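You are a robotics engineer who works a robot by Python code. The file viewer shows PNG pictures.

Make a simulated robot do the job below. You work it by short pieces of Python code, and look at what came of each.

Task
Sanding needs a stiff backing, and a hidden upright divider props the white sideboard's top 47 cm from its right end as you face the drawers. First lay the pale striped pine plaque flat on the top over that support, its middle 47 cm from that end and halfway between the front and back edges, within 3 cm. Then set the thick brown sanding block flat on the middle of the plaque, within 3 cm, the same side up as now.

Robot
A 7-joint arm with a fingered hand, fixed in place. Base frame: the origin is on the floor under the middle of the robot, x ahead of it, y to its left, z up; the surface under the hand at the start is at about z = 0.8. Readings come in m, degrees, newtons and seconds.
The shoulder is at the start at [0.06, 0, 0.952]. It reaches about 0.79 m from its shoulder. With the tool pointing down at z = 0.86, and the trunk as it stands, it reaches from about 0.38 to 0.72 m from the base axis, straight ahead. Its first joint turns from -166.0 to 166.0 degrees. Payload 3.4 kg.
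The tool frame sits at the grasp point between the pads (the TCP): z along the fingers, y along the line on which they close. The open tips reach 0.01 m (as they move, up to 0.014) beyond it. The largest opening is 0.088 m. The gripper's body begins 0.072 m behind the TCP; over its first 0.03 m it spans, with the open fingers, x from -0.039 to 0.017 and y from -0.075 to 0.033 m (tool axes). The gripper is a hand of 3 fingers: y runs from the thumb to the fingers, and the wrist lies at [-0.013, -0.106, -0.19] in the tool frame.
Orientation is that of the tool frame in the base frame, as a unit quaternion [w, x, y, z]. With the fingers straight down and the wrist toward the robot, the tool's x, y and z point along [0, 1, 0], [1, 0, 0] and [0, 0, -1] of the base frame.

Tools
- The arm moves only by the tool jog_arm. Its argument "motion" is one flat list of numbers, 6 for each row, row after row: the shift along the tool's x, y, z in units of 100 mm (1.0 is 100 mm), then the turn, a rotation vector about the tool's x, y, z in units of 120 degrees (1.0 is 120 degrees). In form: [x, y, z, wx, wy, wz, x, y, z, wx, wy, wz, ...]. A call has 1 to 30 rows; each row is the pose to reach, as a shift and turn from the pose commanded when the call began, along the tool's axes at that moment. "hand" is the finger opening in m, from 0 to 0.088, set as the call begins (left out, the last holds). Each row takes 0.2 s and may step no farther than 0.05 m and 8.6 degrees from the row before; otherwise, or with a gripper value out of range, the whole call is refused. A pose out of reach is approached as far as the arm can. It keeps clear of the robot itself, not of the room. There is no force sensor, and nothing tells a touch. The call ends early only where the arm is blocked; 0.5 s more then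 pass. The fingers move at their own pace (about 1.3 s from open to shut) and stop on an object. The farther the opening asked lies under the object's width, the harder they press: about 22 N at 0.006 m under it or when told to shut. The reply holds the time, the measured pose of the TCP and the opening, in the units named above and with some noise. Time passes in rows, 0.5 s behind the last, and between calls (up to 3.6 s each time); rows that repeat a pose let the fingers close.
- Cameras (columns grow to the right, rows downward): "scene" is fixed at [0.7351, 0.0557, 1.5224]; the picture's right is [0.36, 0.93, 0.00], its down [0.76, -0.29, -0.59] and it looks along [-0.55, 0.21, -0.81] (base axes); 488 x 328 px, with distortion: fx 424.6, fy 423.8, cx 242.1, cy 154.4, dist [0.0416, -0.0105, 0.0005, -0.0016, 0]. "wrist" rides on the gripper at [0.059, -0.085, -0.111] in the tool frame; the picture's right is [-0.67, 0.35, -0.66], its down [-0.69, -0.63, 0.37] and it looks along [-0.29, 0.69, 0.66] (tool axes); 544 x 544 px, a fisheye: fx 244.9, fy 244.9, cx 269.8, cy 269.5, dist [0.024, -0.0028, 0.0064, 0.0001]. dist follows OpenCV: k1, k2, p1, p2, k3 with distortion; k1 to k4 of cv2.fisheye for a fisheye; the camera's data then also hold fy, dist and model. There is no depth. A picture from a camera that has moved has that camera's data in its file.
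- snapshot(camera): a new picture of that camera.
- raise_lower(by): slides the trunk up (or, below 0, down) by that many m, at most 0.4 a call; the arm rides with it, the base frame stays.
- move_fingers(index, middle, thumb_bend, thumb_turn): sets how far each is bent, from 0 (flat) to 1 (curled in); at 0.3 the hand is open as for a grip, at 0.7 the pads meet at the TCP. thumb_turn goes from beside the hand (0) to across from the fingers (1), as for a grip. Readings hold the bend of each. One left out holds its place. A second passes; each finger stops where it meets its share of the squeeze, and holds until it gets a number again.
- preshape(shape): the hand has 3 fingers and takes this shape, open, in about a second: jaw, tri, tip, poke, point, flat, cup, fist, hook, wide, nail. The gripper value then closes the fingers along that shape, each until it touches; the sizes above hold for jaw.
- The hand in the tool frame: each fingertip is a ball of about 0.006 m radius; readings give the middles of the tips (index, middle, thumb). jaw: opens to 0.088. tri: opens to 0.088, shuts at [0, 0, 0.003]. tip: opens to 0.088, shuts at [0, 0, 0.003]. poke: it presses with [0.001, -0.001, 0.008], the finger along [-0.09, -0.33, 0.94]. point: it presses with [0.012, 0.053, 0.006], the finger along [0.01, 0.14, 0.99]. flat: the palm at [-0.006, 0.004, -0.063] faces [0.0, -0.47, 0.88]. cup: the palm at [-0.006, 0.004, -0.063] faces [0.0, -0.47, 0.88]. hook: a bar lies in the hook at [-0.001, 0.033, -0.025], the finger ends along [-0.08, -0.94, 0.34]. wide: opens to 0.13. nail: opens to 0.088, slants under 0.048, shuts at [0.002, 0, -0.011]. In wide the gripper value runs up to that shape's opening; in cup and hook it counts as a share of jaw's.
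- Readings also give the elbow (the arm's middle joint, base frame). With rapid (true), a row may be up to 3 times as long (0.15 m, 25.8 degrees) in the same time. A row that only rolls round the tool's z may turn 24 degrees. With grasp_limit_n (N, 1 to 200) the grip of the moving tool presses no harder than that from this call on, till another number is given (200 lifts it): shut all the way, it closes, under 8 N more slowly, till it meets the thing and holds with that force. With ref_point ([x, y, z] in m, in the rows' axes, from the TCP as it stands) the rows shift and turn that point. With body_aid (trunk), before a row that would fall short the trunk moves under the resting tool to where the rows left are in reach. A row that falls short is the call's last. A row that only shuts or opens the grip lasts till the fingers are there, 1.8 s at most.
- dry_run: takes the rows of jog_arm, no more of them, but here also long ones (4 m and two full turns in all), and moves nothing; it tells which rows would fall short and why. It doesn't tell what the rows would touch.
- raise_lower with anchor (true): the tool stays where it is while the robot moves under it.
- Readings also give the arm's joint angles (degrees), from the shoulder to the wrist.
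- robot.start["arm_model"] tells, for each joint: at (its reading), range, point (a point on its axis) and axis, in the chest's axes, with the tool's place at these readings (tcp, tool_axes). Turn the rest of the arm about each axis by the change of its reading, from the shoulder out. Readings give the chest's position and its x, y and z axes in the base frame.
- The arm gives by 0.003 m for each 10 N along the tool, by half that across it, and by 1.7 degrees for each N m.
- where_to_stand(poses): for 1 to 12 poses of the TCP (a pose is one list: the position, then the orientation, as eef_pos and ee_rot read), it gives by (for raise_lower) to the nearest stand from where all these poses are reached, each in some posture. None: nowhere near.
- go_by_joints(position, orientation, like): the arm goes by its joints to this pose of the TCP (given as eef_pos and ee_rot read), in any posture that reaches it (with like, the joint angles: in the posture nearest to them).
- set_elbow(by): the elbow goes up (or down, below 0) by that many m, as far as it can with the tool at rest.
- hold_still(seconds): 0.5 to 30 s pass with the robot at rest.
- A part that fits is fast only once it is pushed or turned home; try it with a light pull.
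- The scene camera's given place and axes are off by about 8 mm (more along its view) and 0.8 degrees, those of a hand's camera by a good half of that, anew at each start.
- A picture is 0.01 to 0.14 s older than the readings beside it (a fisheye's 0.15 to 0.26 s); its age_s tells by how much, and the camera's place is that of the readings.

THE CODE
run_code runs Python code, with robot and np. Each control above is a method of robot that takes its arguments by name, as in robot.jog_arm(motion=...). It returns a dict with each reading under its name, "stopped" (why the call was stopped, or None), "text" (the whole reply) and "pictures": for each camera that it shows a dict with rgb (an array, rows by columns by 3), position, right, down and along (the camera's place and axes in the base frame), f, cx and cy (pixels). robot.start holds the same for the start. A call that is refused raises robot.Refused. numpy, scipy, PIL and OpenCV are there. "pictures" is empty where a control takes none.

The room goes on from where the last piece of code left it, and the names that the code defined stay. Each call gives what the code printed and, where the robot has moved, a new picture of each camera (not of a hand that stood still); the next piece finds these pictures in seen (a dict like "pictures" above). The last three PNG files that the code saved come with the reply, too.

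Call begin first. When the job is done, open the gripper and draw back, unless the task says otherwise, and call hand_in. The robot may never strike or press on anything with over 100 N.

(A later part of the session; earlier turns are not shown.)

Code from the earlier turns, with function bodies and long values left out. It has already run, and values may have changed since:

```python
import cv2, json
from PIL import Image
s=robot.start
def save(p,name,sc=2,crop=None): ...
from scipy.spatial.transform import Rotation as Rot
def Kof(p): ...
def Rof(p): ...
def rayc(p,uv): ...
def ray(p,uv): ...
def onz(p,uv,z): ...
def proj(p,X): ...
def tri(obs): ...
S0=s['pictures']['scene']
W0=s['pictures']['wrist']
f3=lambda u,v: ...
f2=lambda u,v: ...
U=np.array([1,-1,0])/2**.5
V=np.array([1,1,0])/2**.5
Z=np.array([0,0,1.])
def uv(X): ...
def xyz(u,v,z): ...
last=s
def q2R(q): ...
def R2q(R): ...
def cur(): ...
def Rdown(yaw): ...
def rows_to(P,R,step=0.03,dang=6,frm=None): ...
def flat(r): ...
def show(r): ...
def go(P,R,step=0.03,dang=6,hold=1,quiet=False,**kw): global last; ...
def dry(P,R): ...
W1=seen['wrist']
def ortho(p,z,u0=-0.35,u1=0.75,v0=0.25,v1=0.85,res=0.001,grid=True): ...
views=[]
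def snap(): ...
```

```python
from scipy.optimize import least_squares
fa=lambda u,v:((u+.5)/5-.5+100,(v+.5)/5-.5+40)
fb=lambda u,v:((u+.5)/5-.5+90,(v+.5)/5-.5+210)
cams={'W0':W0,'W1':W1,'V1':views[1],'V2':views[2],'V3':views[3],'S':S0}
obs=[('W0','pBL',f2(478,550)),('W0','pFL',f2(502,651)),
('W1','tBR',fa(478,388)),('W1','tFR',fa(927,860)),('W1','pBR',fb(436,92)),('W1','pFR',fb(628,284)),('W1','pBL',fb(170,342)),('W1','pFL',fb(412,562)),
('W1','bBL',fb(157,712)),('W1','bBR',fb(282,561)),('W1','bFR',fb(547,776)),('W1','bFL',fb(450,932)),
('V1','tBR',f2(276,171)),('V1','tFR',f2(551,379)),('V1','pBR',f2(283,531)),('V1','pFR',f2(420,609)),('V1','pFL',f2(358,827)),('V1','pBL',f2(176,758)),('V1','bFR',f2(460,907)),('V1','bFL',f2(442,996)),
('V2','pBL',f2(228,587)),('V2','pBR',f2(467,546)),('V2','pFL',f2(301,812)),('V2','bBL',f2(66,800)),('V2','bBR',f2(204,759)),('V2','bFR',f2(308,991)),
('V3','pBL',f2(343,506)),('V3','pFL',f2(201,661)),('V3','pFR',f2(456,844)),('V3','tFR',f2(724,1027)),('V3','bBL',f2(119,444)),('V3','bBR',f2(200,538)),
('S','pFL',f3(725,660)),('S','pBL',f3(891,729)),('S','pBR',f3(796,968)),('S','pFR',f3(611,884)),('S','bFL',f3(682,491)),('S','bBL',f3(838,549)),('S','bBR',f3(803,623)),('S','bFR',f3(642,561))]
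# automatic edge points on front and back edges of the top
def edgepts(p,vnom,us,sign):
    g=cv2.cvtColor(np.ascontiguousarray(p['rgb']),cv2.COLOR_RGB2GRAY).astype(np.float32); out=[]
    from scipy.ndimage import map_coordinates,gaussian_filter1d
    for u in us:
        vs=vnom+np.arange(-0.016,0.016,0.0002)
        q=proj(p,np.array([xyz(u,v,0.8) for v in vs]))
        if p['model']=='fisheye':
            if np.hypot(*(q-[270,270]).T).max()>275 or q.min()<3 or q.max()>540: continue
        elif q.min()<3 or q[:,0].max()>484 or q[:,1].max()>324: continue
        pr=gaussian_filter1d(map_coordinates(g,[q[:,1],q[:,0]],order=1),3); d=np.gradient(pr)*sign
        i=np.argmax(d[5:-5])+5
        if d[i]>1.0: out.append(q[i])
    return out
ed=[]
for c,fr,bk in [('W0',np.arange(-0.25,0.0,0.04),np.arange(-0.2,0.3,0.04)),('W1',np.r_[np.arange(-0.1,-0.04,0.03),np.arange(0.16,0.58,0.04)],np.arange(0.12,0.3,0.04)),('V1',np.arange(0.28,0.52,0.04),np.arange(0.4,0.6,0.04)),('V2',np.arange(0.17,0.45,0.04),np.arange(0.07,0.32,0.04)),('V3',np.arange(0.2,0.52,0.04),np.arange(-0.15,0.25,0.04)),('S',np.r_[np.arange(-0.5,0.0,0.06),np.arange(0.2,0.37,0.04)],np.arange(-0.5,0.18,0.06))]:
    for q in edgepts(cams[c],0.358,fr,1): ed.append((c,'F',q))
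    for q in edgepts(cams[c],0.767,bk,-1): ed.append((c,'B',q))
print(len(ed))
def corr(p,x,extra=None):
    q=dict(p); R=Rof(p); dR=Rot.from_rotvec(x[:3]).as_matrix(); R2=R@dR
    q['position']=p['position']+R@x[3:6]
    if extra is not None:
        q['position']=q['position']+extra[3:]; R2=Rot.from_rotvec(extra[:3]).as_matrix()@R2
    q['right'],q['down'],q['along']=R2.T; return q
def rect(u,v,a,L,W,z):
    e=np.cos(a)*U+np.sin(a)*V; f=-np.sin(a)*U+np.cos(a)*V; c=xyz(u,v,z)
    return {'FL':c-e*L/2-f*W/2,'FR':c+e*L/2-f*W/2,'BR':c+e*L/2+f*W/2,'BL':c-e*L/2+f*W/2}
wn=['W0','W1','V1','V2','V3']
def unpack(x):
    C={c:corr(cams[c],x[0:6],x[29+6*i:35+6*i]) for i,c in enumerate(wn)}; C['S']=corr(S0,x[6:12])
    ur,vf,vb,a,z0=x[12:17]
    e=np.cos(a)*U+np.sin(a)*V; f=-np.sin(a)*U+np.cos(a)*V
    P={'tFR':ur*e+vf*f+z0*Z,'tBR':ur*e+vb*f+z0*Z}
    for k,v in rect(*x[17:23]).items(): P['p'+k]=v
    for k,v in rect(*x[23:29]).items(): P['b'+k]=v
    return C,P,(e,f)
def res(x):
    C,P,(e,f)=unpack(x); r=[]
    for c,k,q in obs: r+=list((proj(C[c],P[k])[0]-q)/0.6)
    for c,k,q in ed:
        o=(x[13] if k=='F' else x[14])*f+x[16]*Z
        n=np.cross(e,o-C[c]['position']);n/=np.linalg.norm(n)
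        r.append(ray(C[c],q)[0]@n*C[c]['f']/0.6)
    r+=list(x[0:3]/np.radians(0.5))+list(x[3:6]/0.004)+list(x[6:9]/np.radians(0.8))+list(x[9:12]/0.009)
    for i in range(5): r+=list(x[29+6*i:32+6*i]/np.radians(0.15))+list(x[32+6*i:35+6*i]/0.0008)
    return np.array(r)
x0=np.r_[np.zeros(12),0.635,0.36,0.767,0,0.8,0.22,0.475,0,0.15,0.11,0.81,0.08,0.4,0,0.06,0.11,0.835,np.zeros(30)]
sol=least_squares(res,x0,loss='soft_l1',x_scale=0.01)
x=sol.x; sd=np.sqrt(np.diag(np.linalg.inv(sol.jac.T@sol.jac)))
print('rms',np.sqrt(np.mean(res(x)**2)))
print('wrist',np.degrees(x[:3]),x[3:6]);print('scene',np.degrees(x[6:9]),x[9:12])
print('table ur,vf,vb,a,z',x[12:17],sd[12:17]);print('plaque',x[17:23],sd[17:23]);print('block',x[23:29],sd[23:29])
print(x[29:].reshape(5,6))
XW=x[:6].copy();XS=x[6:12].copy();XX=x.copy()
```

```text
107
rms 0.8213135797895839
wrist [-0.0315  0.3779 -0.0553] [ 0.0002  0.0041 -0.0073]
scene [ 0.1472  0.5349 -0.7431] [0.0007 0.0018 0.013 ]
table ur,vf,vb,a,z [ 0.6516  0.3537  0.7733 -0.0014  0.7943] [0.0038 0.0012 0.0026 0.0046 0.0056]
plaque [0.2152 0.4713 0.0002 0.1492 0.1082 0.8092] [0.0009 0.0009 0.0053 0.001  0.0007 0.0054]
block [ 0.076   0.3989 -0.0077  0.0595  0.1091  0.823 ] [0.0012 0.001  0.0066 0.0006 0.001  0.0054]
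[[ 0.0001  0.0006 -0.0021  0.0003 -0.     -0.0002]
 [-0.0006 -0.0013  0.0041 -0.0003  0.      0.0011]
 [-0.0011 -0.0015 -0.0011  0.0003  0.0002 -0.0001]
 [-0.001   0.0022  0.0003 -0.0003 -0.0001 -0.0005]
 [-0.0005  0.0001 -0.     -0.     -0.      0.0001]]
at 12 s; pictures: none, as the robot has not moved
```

```python
def mark(p,pts,sc=2,col=(255,0,0),im=None):
    if im is None: im=cv2.resize(np.ascontiguousarray(p['rgb']),None,fx=sc,fy=sc,interpolation=cv2.INTER_CUBIC)
    for q in proj(p,pts): cv2.circle(im,(int(round((q[0]+.5)*sc-.5)),int(round((q[1]+.5)*sc-.5))),3,col,-1)
    return im
def tips(r=None):
    r=r or last
    return np.array(r['eef_pos'])+np.array(r['fingertips'])@q2R(r['ee_rot']).T
p=views[3]
im=mark(p,tips(),4); im=mark(corr(p,XW),tips(),4,(0,0,255),im)
Image.fromarray(im[850:1650,750:1450]).save('a.png')
last=robot.preshape(shape='wide'); print(last['text'])
p=snap()
im=mark(p,tips(),4); im=mark(corr(p,XW),tips(),4,(0,0,255),im)
Image.fromarray(im[750:1850,650:1550]).save('b.png')
```

```text
time_s: 13.4
eef_pos: [0.4824, 0.1834, 0.9185]
ee_rot: [0.003, 0.383, 0.924, 0.002]
width: 0.1273
shape: wide
bend: [0.14, 0.16, 0.0, 1.0]
fingertips: [[0.0048, 0.0694, -0.011], [-0.0092, 0.0695, -0.0098], [-0.0007, -0.0696, -0.0118]]
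joint angles: [-17.2, 8.3, -1.6, 105.9, 30.4, 36.0, -49.3]
elbow: [0.1257, 0.0205, 1.2054]
trunk travel left (down, up): [-0.425, 0.165]
chest position: [0.0001, 0.0002, 0.9513]
chest axes: [[1.0, 0.0, 0.0003], [0.0, 1.0, -0.0007], [-0.0003, 0.0007, 1.0]]
at 14 s; pictures: scene, wrist, a.png, b.png
```

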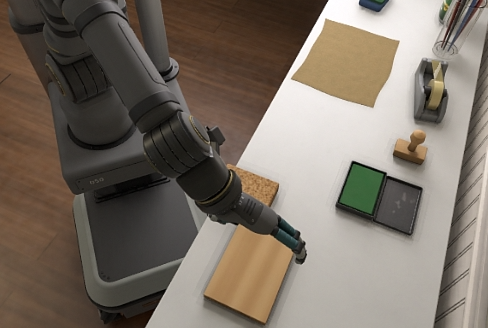

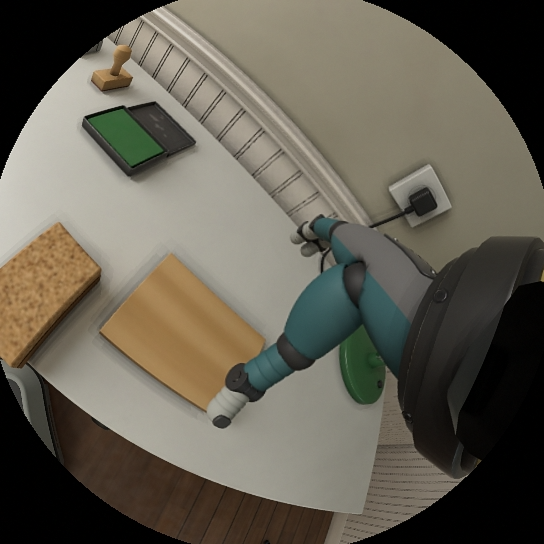

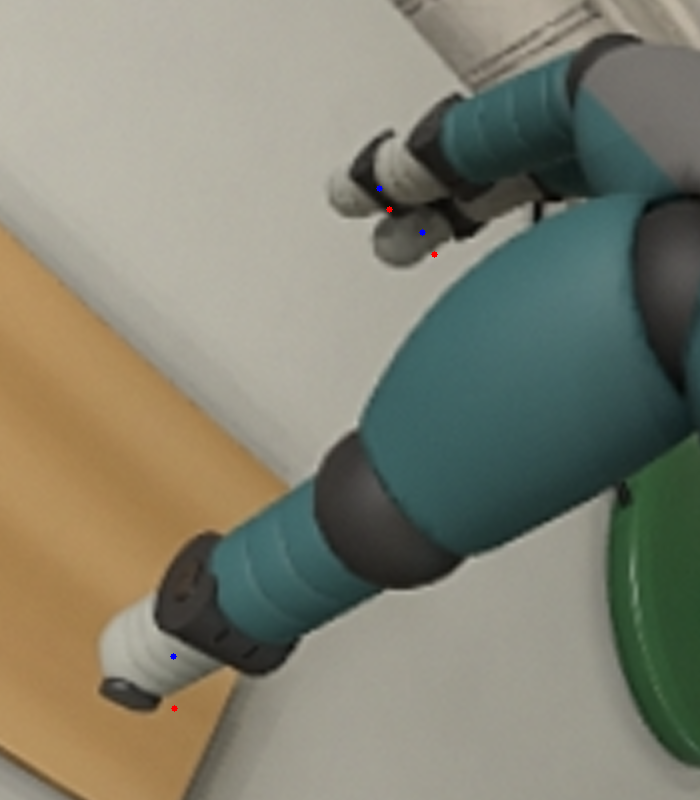

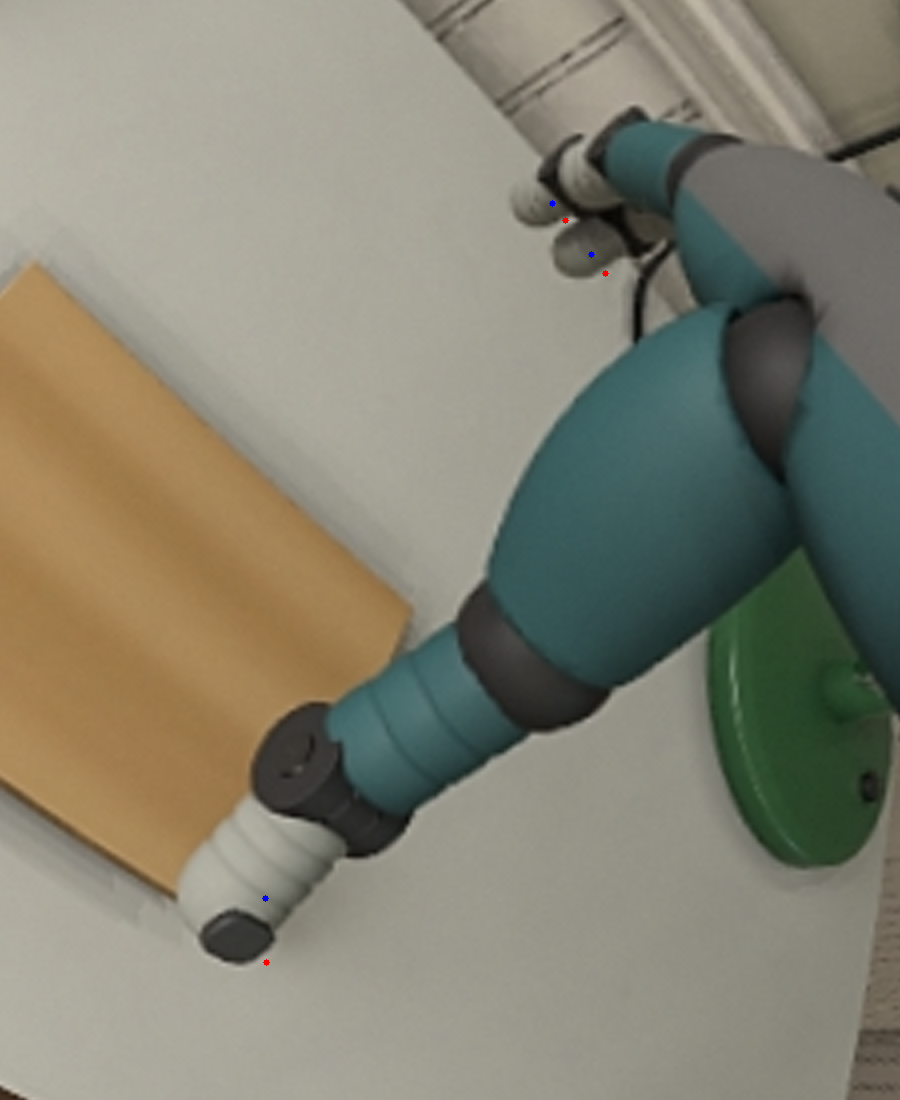

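```python
f4=lambda u,v,o:((u+o[0]+.5)/4-.5,(v+o[1]+.5)/4-.5)
Pw=p
Pt,Rt=cur()
tj=Pt+np.array(s['fingertips'])@Rt.T; tw=tips()
tobs=[(tj[0],f4(353,191,(750,850))),(tj[1],f4(402,240,(750,850))),(tj[2],f4(137,660,(750,850))),(tw[0],f4(535,200,(650,750))),(tw[1],f4(580,250,(650,750))),(tw[2],f4(225,903,(650,750)))]
def res2(x):
    c=corr(Pw,x[:6]); return np.r_[res(x),np.concatenate([(proj(c,X)[0]-q)/1.5 for X,q in tobs])]
sol=least_squares(res2,XX,loss='soft_l1',x_scale=0.01)
x=sol.x; sd=np.sqrt(np.diag(np.linalg.inv(sol.jac.T@sol.jac)))
print('rms',np.sqrt(np.mean(res2(x)**2)),res2(x)[-12:])
print('wrist',np.degrees(x[:3]),x[3:6]);print('scene',np.degrees(x[6:9]),x[9:12])
print('table ur,vf,vb,a,z',x[12:17],sd[12:17]);print('plaque',x[17:23],sd[17:23]);print('block',x[23:29],sd[23:29])
XW=x[:6].copy();XS=x[6:12].copy();XX=x.copy()
for w in [0.12,0.11,0.10,0.13]:
    last=robot.jog_arm(motion=[0]*6*4,hand=w); print(w,last['width'],last['fingertips'],last['bend'])
```

```text
rms 0.8483613706534188 [ 0.8428  0.4365  0.0206 -0.523   1.0473 -0.1268 -0.317   1.2876 -1.3013  1.4612  1.2788 -0.7972]
wrist [ 0.0019  0.2986 -0.1007] [ 0.0043  0.0034 -0.008 ]
scene [ 0.1308  0.5541 -0.8728] [-0.0007  0.0003  0.0119]
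table ur,vf,vb,a,z [0.6522 0.3533 0.7716 0.0004 0.7985] [0.0041 0.0011 0.0026 0.0044 0.0021]
plaque [0.2161 0.4708 0.0019 0.1485 0.1076 0.8139] [0.0011 0.0009 0.0051 0.001  0.0007 0.0018]
block [ 0.0777  0.3985 -0.0057  0.0592  0.1085  0.8276] [0.0011 0.0009 0.0065 0.0006 0.001  0.0019]
0.12 0.1201 [[0.0048, 0.0649, -0.0079], [-0.0092, 0.0659, -0.0074], [-0.0003, -0.0661, -0.0089]] [0.18, 0.19, 0.0, 1.0]
0.11 0.1096 [[0.0056, 0.0603, -0.004], [-0.0094, 0.0613, -0.0029], [-0.0007, -0.0614, -0.0047]] [0.23, 0.23, 0.0, 1.0]
0.1 0.1004 [[0.005, 0.0551, -0.0016], [-0.009, 0.0558, -0.0003], [0.0004, -0.0558, -0.0016]] [0.27, 0.26, 0.02, 0.98]
0.13 0.1297 [[0.0054, 0.0715, -0.0121], [-0.0082, 0.0716, -0.0104], [0.0007, -0.0709, -0.0128]] [0.13, 0.15, 0.0, 1.0]
at 20 s; pictures: scene, wrist
```

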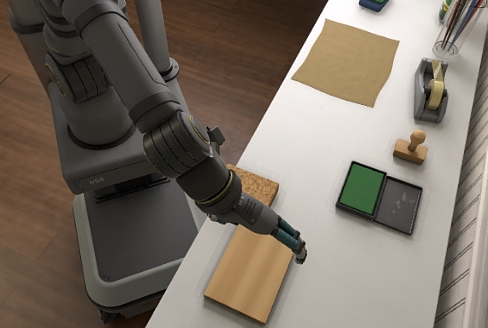

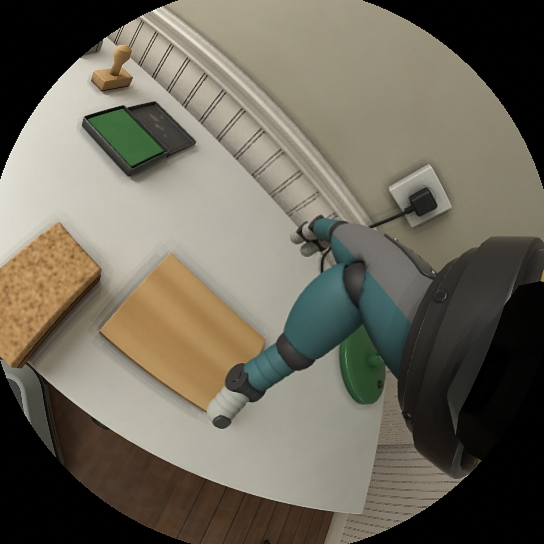

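```python
go(xyz(0.2155,0.471,0.86),Rdown(45),step=0.02,hold=2)
go(xyz(0.2155,0.471,0.825),Rdown(45),step=0.012,hold=2)
p=snap(); c=corr(p,XW)
im=mark(c,list(rect(*XX[17:23]).values()),2); im=mark(c,tips(),2,(0,0,255),im)
Image.fromarray(im).save('a.png'); print(uv(tips()))
sc=robot.snapshot(camera='scene')['pictures']['scene']
Image.fromarray(mark(corr(sc,XS),np.r_[list(rect(*XX[17:23]).values()),tips()],5)[900:1640,850:1700]).save('b.png')
```

```text
{'stopped': None, 'time_s': 21.6, 'eef_pos': [0.4848, 0.1831, 0.8599], 'ee_rot': [-0.002, 0.383, 0.924, -0.003], 'width': 0.1297, 'joint angles': [-14.8, 13.9, 0.7, 110.1, 37.8, 28.4, -58.7], 'elbow': [0.1551, 0.0263, 1.1966]} uv [0.2133 0.4723 0.8599]
{'stopped': None, 'time_s': 22.7, 'eef_pos': [0.4837, 0.1786, 0.8262], 'ee_rot': [0.003, 0.383, 0.924, 0.001], 'width': 0.1297, 'joint angles': [-10.7, 17.3, 4.4, 112.9, 45.8, 23.1, -68.8], 'elbow': [0.1686, 0.0247, 1.1919]} uv [0.2157 0.4683 0.8262]
[[0.2103 0.5398 0.8386]
 [0.2239 0.5399 0.8369]
 [0.2149 0.3974 0.8387]]
at 23 s; pictures: scene, wrist, a.png, b.png
```

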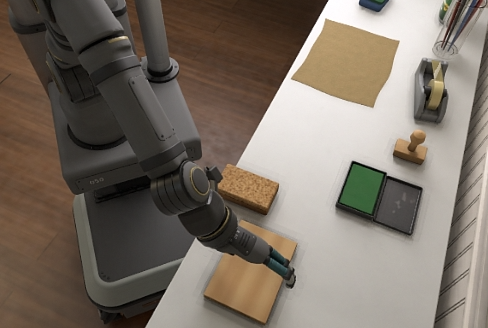

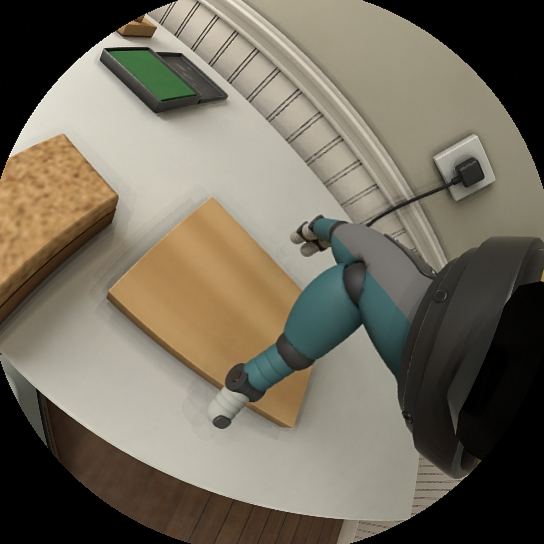

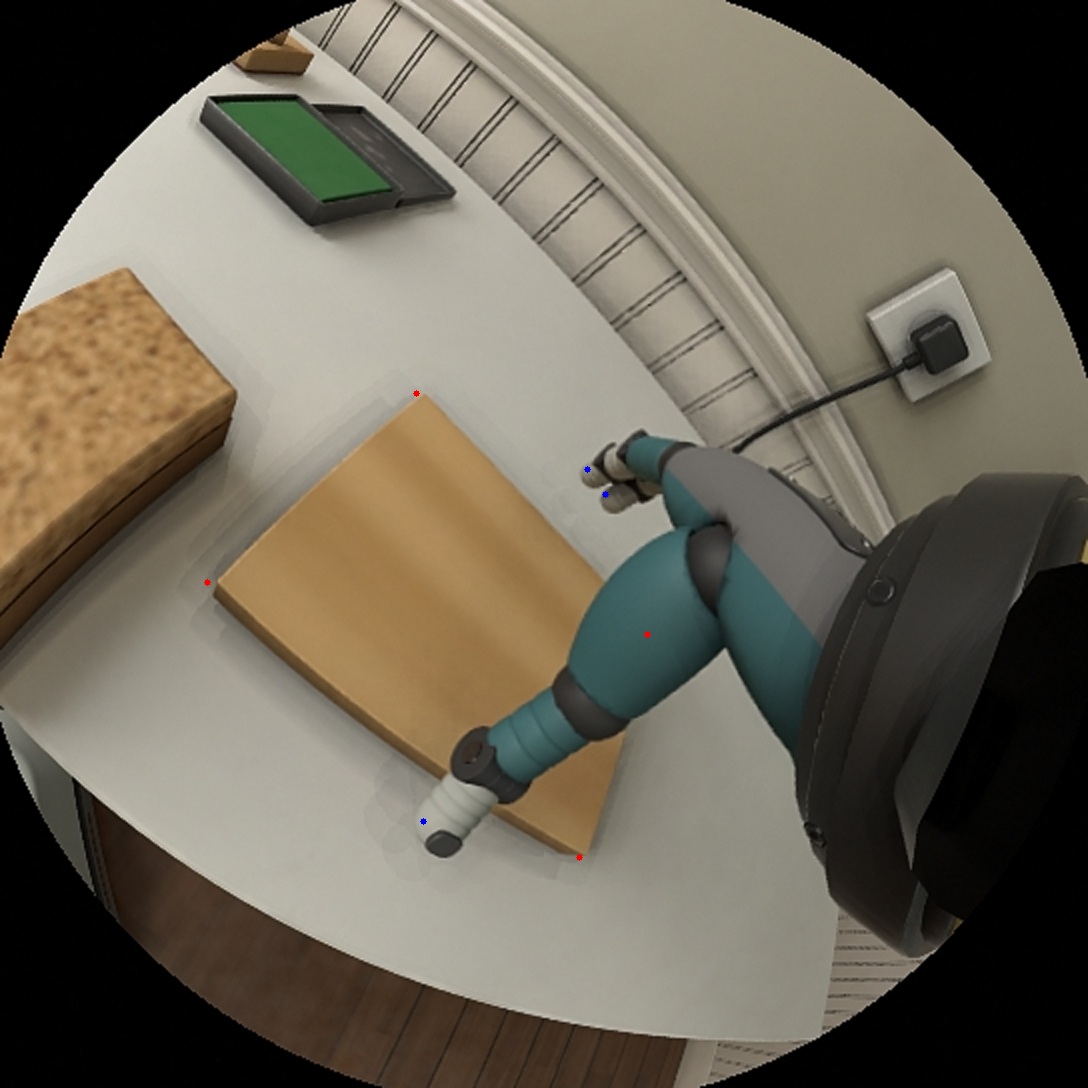

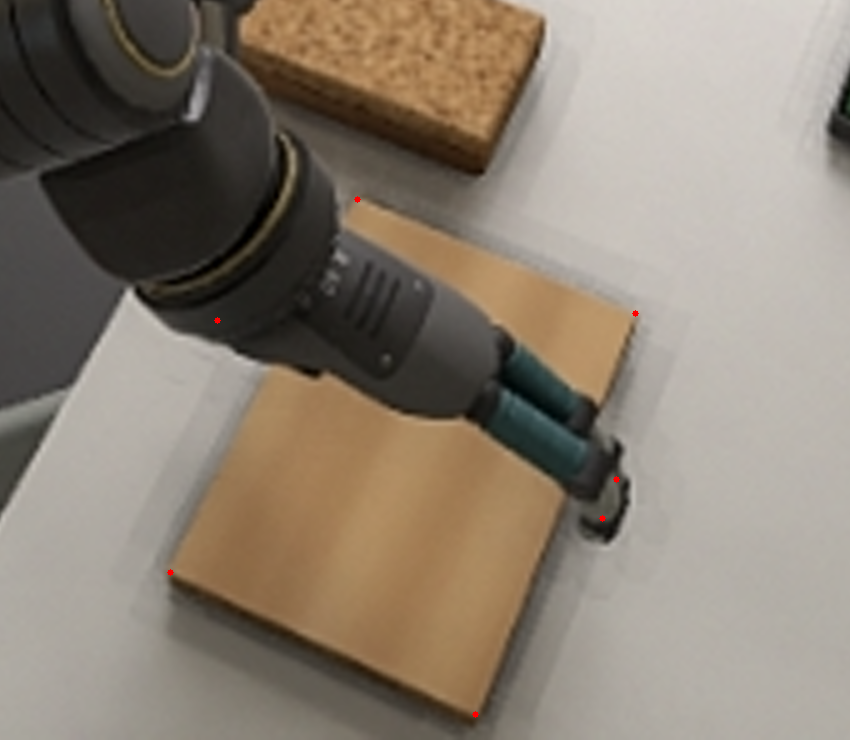

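```python
def snap():
    global last
    last=robot.hold_still(seconds=0.6)
    r=robot.snapshot(camera='wrist'); p=dict(r['pictures']['wrist']); p['tcp'],p['R']=cur(); return p
for i in range(2):
    last=robot.hold_still(seconds=0.5); show(last)
def rel(d,step=0.01,hold=2,**kw):
    P,R=cur(); return go(P+xyz(*d),R,step=step,hold=hold,**kw)
P=uv(cur()[0])
rel((0.2155-P[0],0.471-P[1],0.806-P[2]),step=0.006)
p=snap(); show(last); c=corr(p,XW)
im=mark(c,list(rect(*XX[17:23]).values()),2); im=mark(c,tips(),2,(0,0,255),im)
Image.fromarray(im).save('a.png'); print(uv(tips()))
```

```text
{'stopped': None, 'time_s': 23.8, 'eef_pos': [0.4837, 0.1787, 0.8261], 'ee_rot': [0.003, 0.383, 0.924, 0.001], 'width': 0.1297, 'joint angles': [-10.8, 17.3, 4.4, 112.9, 45.8, 23.1, -68.8], 'elbow': [0.1686, 0.0247, 1.1919]} uv [0.2157 0.4684 0.8261]
{'stopped': None, 'time_s': 24.3, 'eef_pos': [0.4836, 0.1787, 0.8261], 'ee_rot': [0.003, 0.383, 0.924, 0.001], 'width': 0.1297, 'joint angles': [-10.8, 17.3, 4.4, 112.9, 45.8, 23.1, -68.8], 'elbow': [0.1686, 0.0247, 1.1919]} uv [0.2156 0.4683 0.8261]
{'stopped': None, 'time_s': 25.5, 'eef_pos': [0.4868, 0.1805, 0.8061], 'ee_rot': [0.003, 0.383, 0.924, 0.001], 'width': 0.1297, 'joint angles': [-11.9, 20.5, 3.5, 112.8, 51.4, 21.0, -74.6], 'elbow': [0.1815, 0.0275, 1.1831]} uv [0.2166 0.4719 0.8061]
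{'stopped': None, 'time_s': 26.1, 'eef_pos': [0.4868, 0.1804, 0.8059], 'ee_rot': [0.003, 0.383, 0.924, 0.001], 'width': 0.1297, 'joint angles': [-11.9, 20.5, 3.5, 112.8, 51.4, 21.0, -74.6], 'elbow': [0.1815, 0.0275, 1.1831]} uv [0.2167 0.4718 0.8059]
[[0.2112 0.5432 0.8183]
 [0.2248 0.5433 0.8166]
 [0.2159 0.4008 0.8184]]
at 26 s; pictures: scene, wrist, a.png
```

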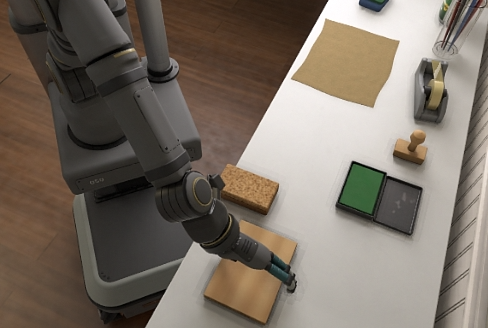

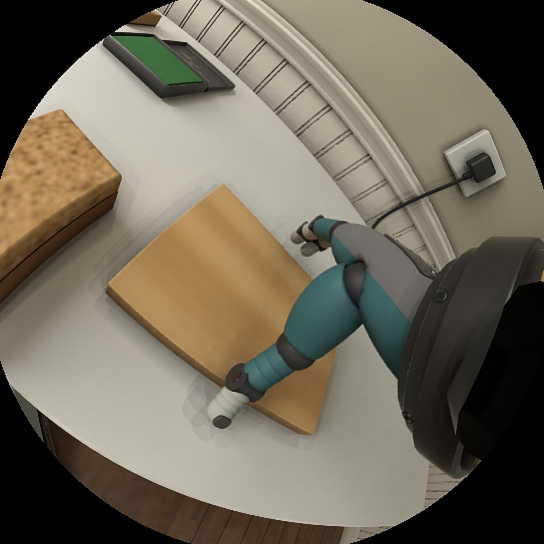

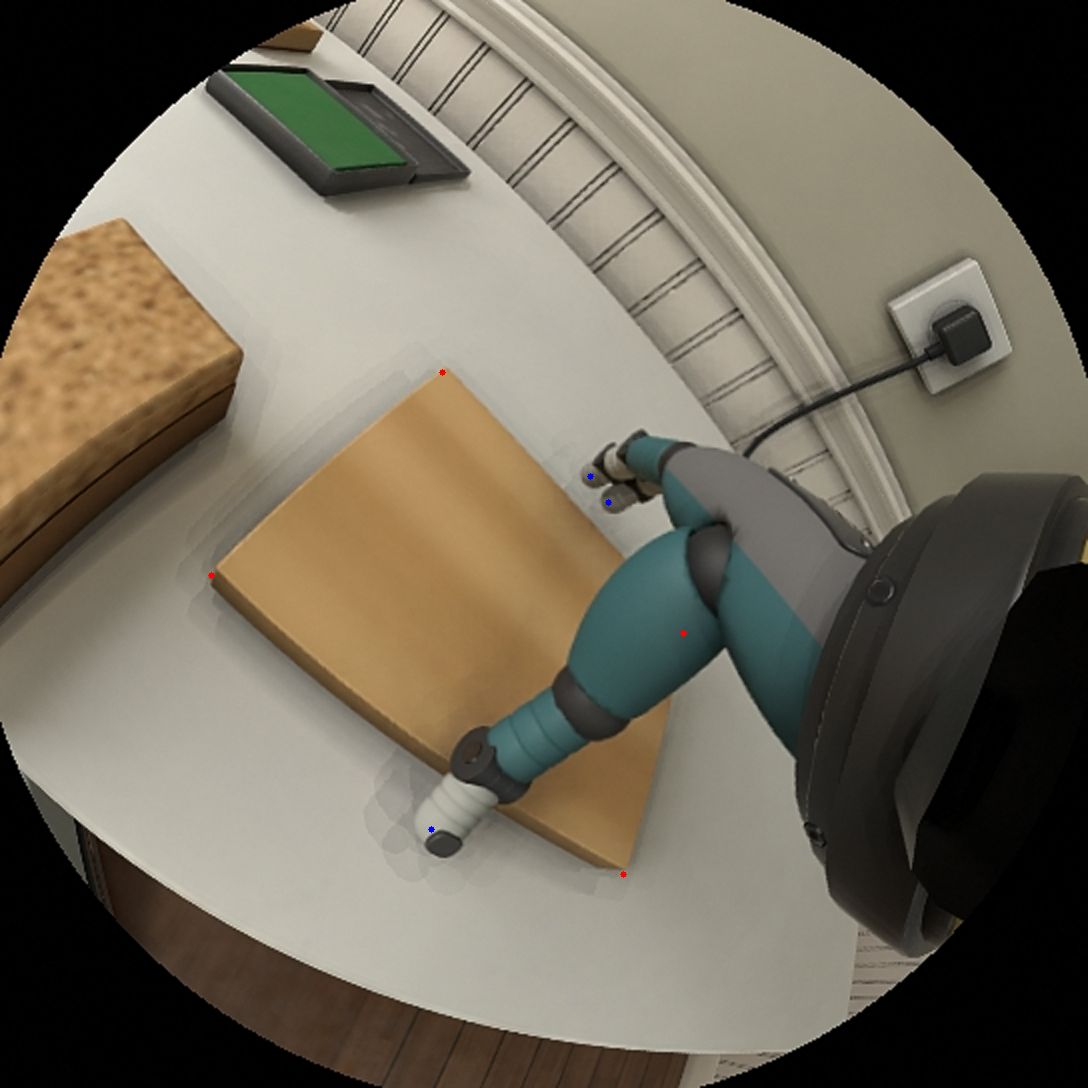

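```python
rel((0,0,-0.001),hold=4,hand=0.115); print(uv(tips()))
last=robot.jog_arm(motion=[0]*6*6,hand=0.09,grasp_limit_n=14); show(last); print(uv(tips()),last['bend'])
p=snap(); c=corr(p,XW)
im=mark(c,list(rect(*XX[17:23]).values()),2); im=mark(c,tips(),2,(0,0,255),im)
Image.fromarray(im).save('a.png'); print(uv(tips()),last['width'])
```

```text
{'stopped': None, 'time_s': 27.8, 'eef_pos': [0.4884, 0.1819, 0.8056], 'ee_rot': [0.003, 0.383, 0.924, 0.001], 'width': 0.1101, 'joint angles': [-11.8, 20.7, 3.7, 112.6, 51.6, 20.9, -74.8], 'elbow': [0.1823, 0.0262, 1.1825]} uv [0.2167 0.474  0.8056]
[[0.2118 0.534  0.8097]
 [0.2256 0.534  0.8095]
 [0.2162 0.412  0.8109]]
{'stopped': None, 'time_s': 29.1, 'eef_pos': [0.488, 0.1821, 0.8073], 'ee_rot': [0.003, 0.384, 0.923, 0.003], 'width': 0.1063, 'joint angles': [-11.8, 20.6, 3.7, 112.6, 51.5, 21.0, -74.8], 'elbow': [0.1823, 0.0262, 1.1825]} uv [0.2163 0.4738 0.8073]
[[0.2113 0.5313 0.8109]
 [0.2262 0.5317 0.8097]
 [0.2163 0.4132 0.8113]] [0.24, 0.25, 0.0, 1.0]
[[0.2113 0.5313 0.8107]
 [0.2262 0.5316 0.8095]
 [0.2164 0.4131 0.8115]] 0.1063
at 30 s; pictures: scene, wrist, a.png
```

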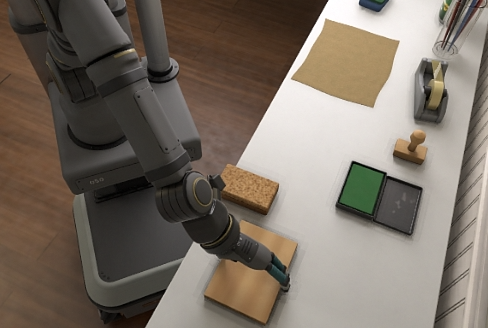

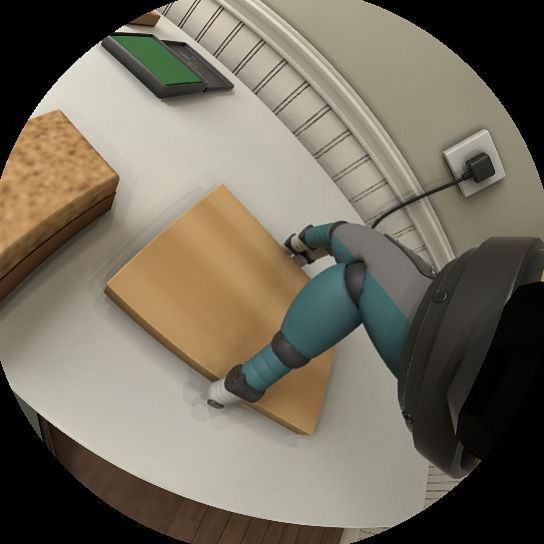

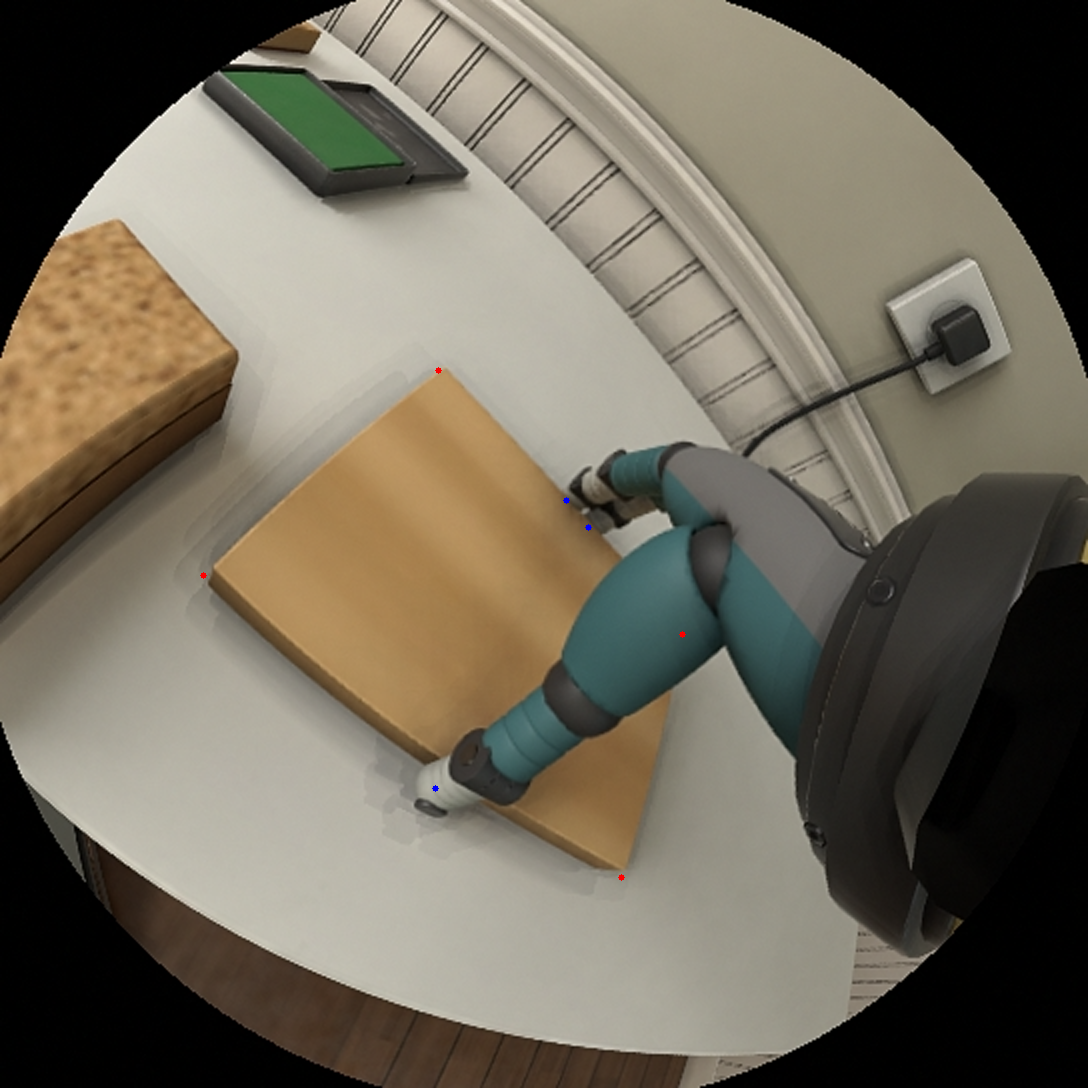

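```python
G0=p; Pg,Rg=cur()
rel((0,0,0.016),step=0.003)
p=snap(); show(last); print(uv(tips()))
save(p,'a.png',2)
Image.fromarray(np.hstack([G0['rgb'],p['rgb']])).save('b.png')
```

```text
{'stopped': None, 'time_s': 31.4, 'eef_pos': [0.4872, 0.1813, 0.8203], 'ee_rot': [0.002, 0.384, 0.923, 0.0], 'width': 0.1064, 'joint angles': [-13.4, 18.7, 1.9, 112.2, 48.2, 22.9, -70.7], 'elbow': [0.1728, 0.0283, 1.188]} uv [0.2163 0.4727 0.8203]
{'stopped': None, 'time_s': 32.0, 'eef_pos': [0.4872, 0.1812, 0.8203], 'ee_rot': [0.002, 0.384, 0.923, 0.0], 'width': 0.1068, 'joint angles': [-13.4, 18.7, 1.8, 112.2, 48.2, 22.9, -70.7], 'elbow': [0.1728, 0.0283, 1.188]} uv [0.2164 0.4726 0.8203]
[[0.2113 0.5311 0.8232]
 [0.2251 0.5326 0.8221]
 [0.2161 0.413  0.824 ]]
at 32 s; pictures: scene, wrist, a.png, b.png
```

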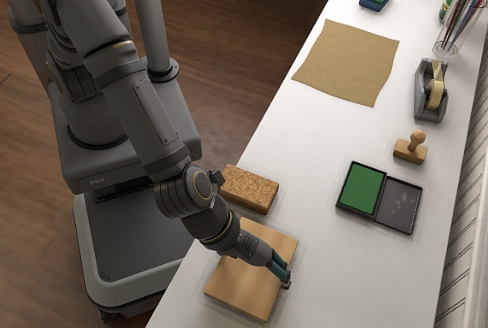

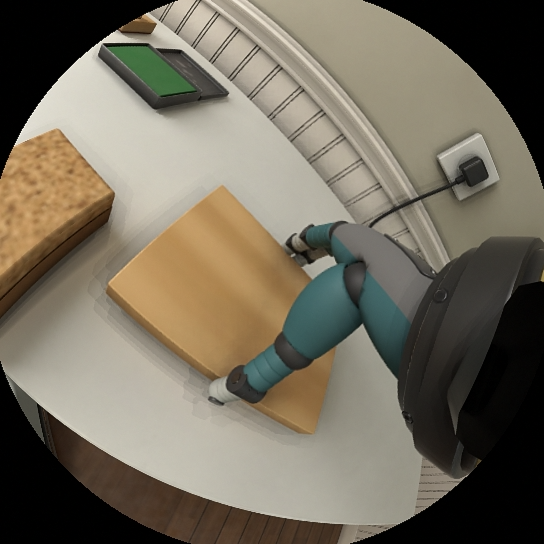

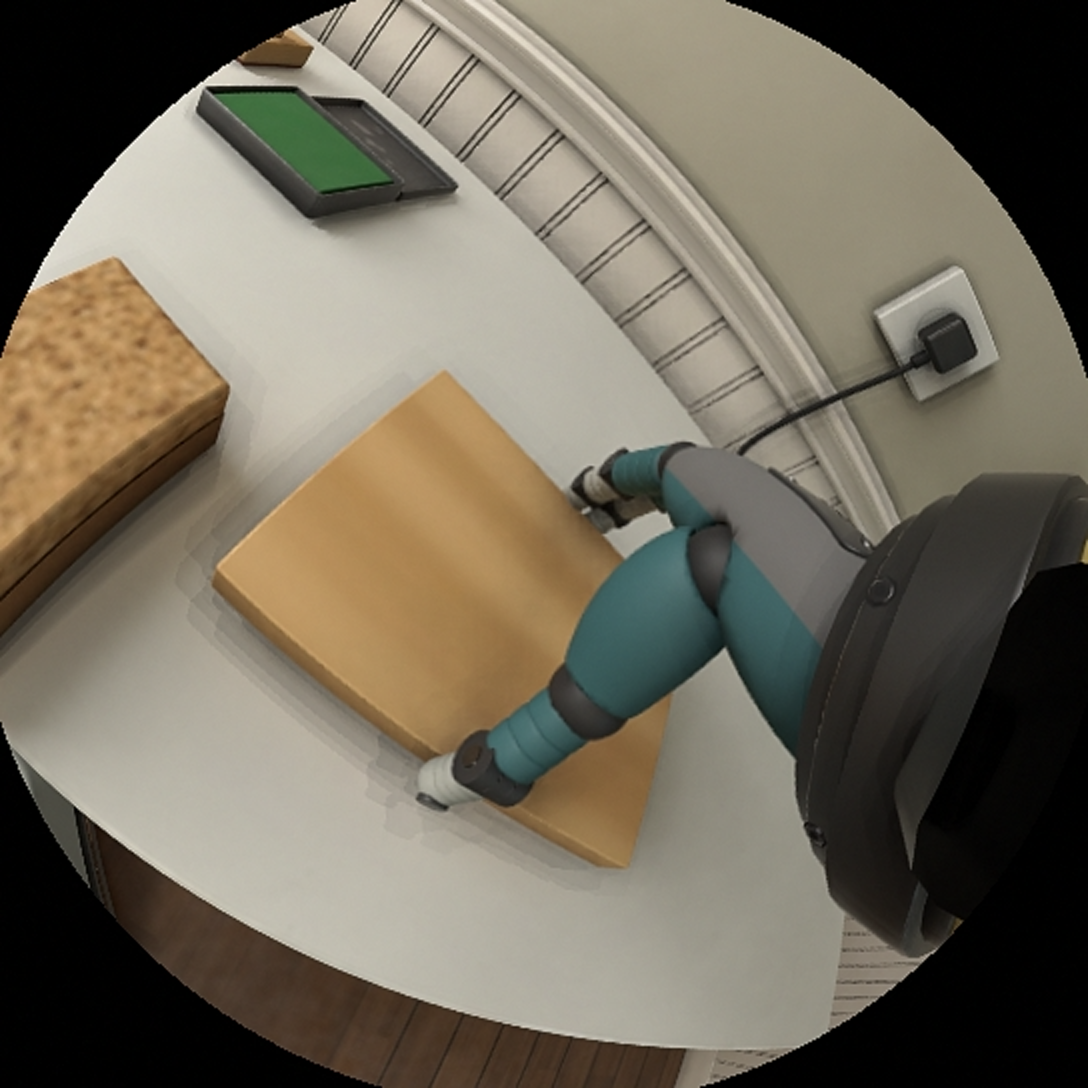

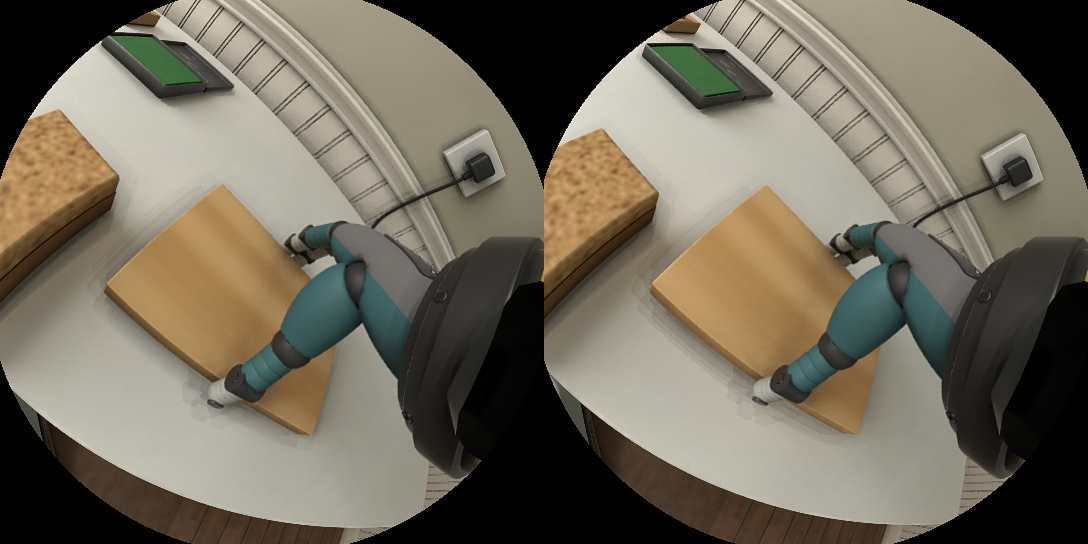

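```python
P=uv(cur()[0])
rel((-0.008,0.05,0.002),step=0.008,hold=0)
P=uv(cur()[0])
rel((0.180-P[0],0.564-P[1],0.820-P[2]),step=0.008)
p=snap(); show(last); print(uv(tips()))
save(p,'a.png',2)
Image.fromarray(ortho(corr(p,XW),0.799)).save('c.png')
```

```text
{'stopped': None, 'time_s': 33.9, 'eef_pos': [0.517, 0.2226, 0.8235], 'ee_rot': [0.002, 0.384, 0.923, 0.0], 'width': 0.1057, 'joint angles': [-20.7, 26.0, -1.6, 100.8, 41.0, 24.2, -58.9], 'elbow': [0.1978, 0.0523, 1.1713]} uv [0.2082 0.523  0.8235]
{'stopped': None, 'time_s': 35.8, 'eef_pos': [0.5246, 0.2715, 0.8199], 'ee_rot': [0.002, 0.384, 0.923, 0.0], 'width': 0.1046, 'joint angles': [-28.7, 31.3, -4.7, 93.3, 36.2, 23.9, -48.7], 'elbow': [0.2047, 0.0763, 1.1573]} uv [0.179  0.5629 0.8199]
{'stopped': None, 'time_s': 36.4, 'eef_pos': [0.5245, 0.2718, 0.8199], 'ee_rot': [0.002, 0.384, 0.923, 0.001], 'width': 0.1046, 'joint angles': [-28.7, 31.3, -4.6, 93.3, 36.3, 23.9, -48.8], 'elbow': [0.2047, 0.0763, 1.1573]} uv [0.1787 0.5631 0.8199]
[[0.1737 0.621  0.8233]
 [0.1879 0.6215 0.8214]
 [0.1785 0.5026 0.8241]]
at 36 s; pictures: scene, wrist, a.png, c.png
```

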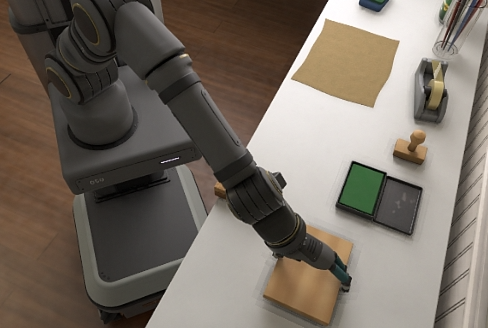

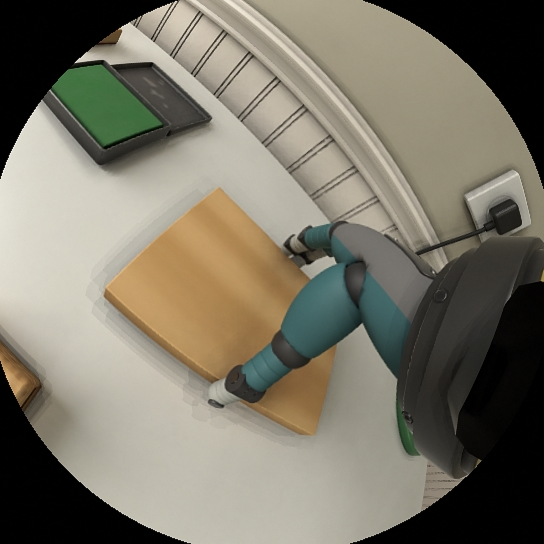

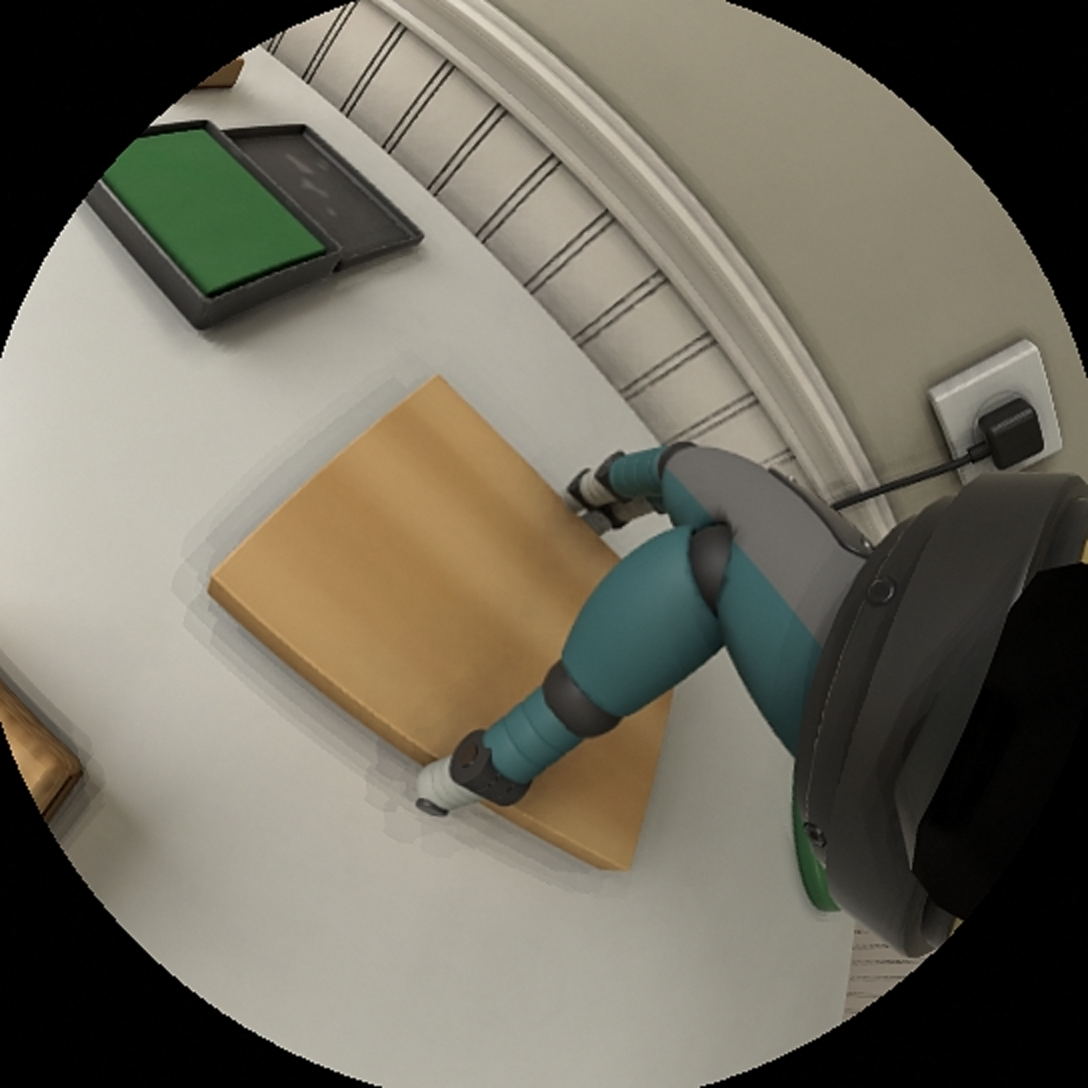

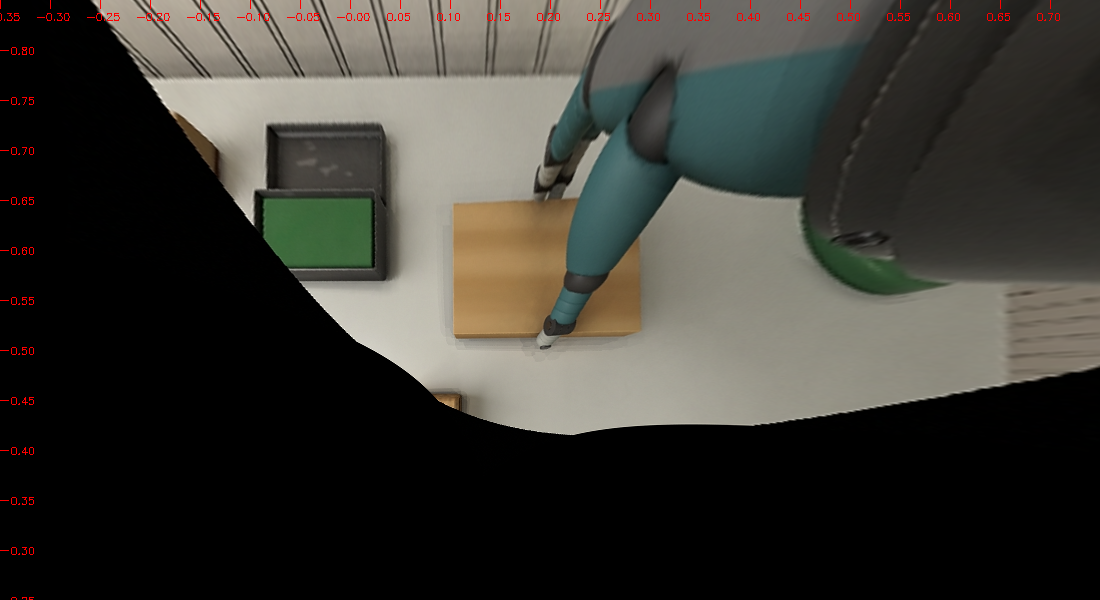

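```python
rel((0.003,0,-0.0135),step=0.002,hold=3); print(uv(tips()))
p=snap(); save(p,'a.png',2); show(last)
```

```text
{'stopped': None, 'time_s': 38.5, 'eef_pos': [0.5271, 0.269, 0.8074], 'ee_rot': [0.003, 0.384, 0.923, 0.004], 'width': 0.105, 'joint angles': [-26.6, 32.7, -2.5, 93.6, 37.8, 22.0, -51.4], 'elbow': [0.2133, 0.0736, 1.151]} uv [0.1825 0.5629 0.8074]
[[0.1776 0.6222 0.811 ]
 [0.1917 0.6214 0.8093]
 [0.1807 0.5029 0.8102]]
{'stopped': None, 'time_s': 39.1, 'eef_pos': [0.5271, 0.269, 0.8074], 'ee_rot': [0.003, 0.384, 0.923, 0.004], 'width': 0.105, 'joint angles': [-26.7, 32.7, -2.5, 93.6, 37.8, 22.0, -51.4], 'elbow': [0.2133, 0.0736, 1.151]} uv [0.1825 0.5629 0.8074]
at 39 s; pictures: scene, wrist, a.png
```

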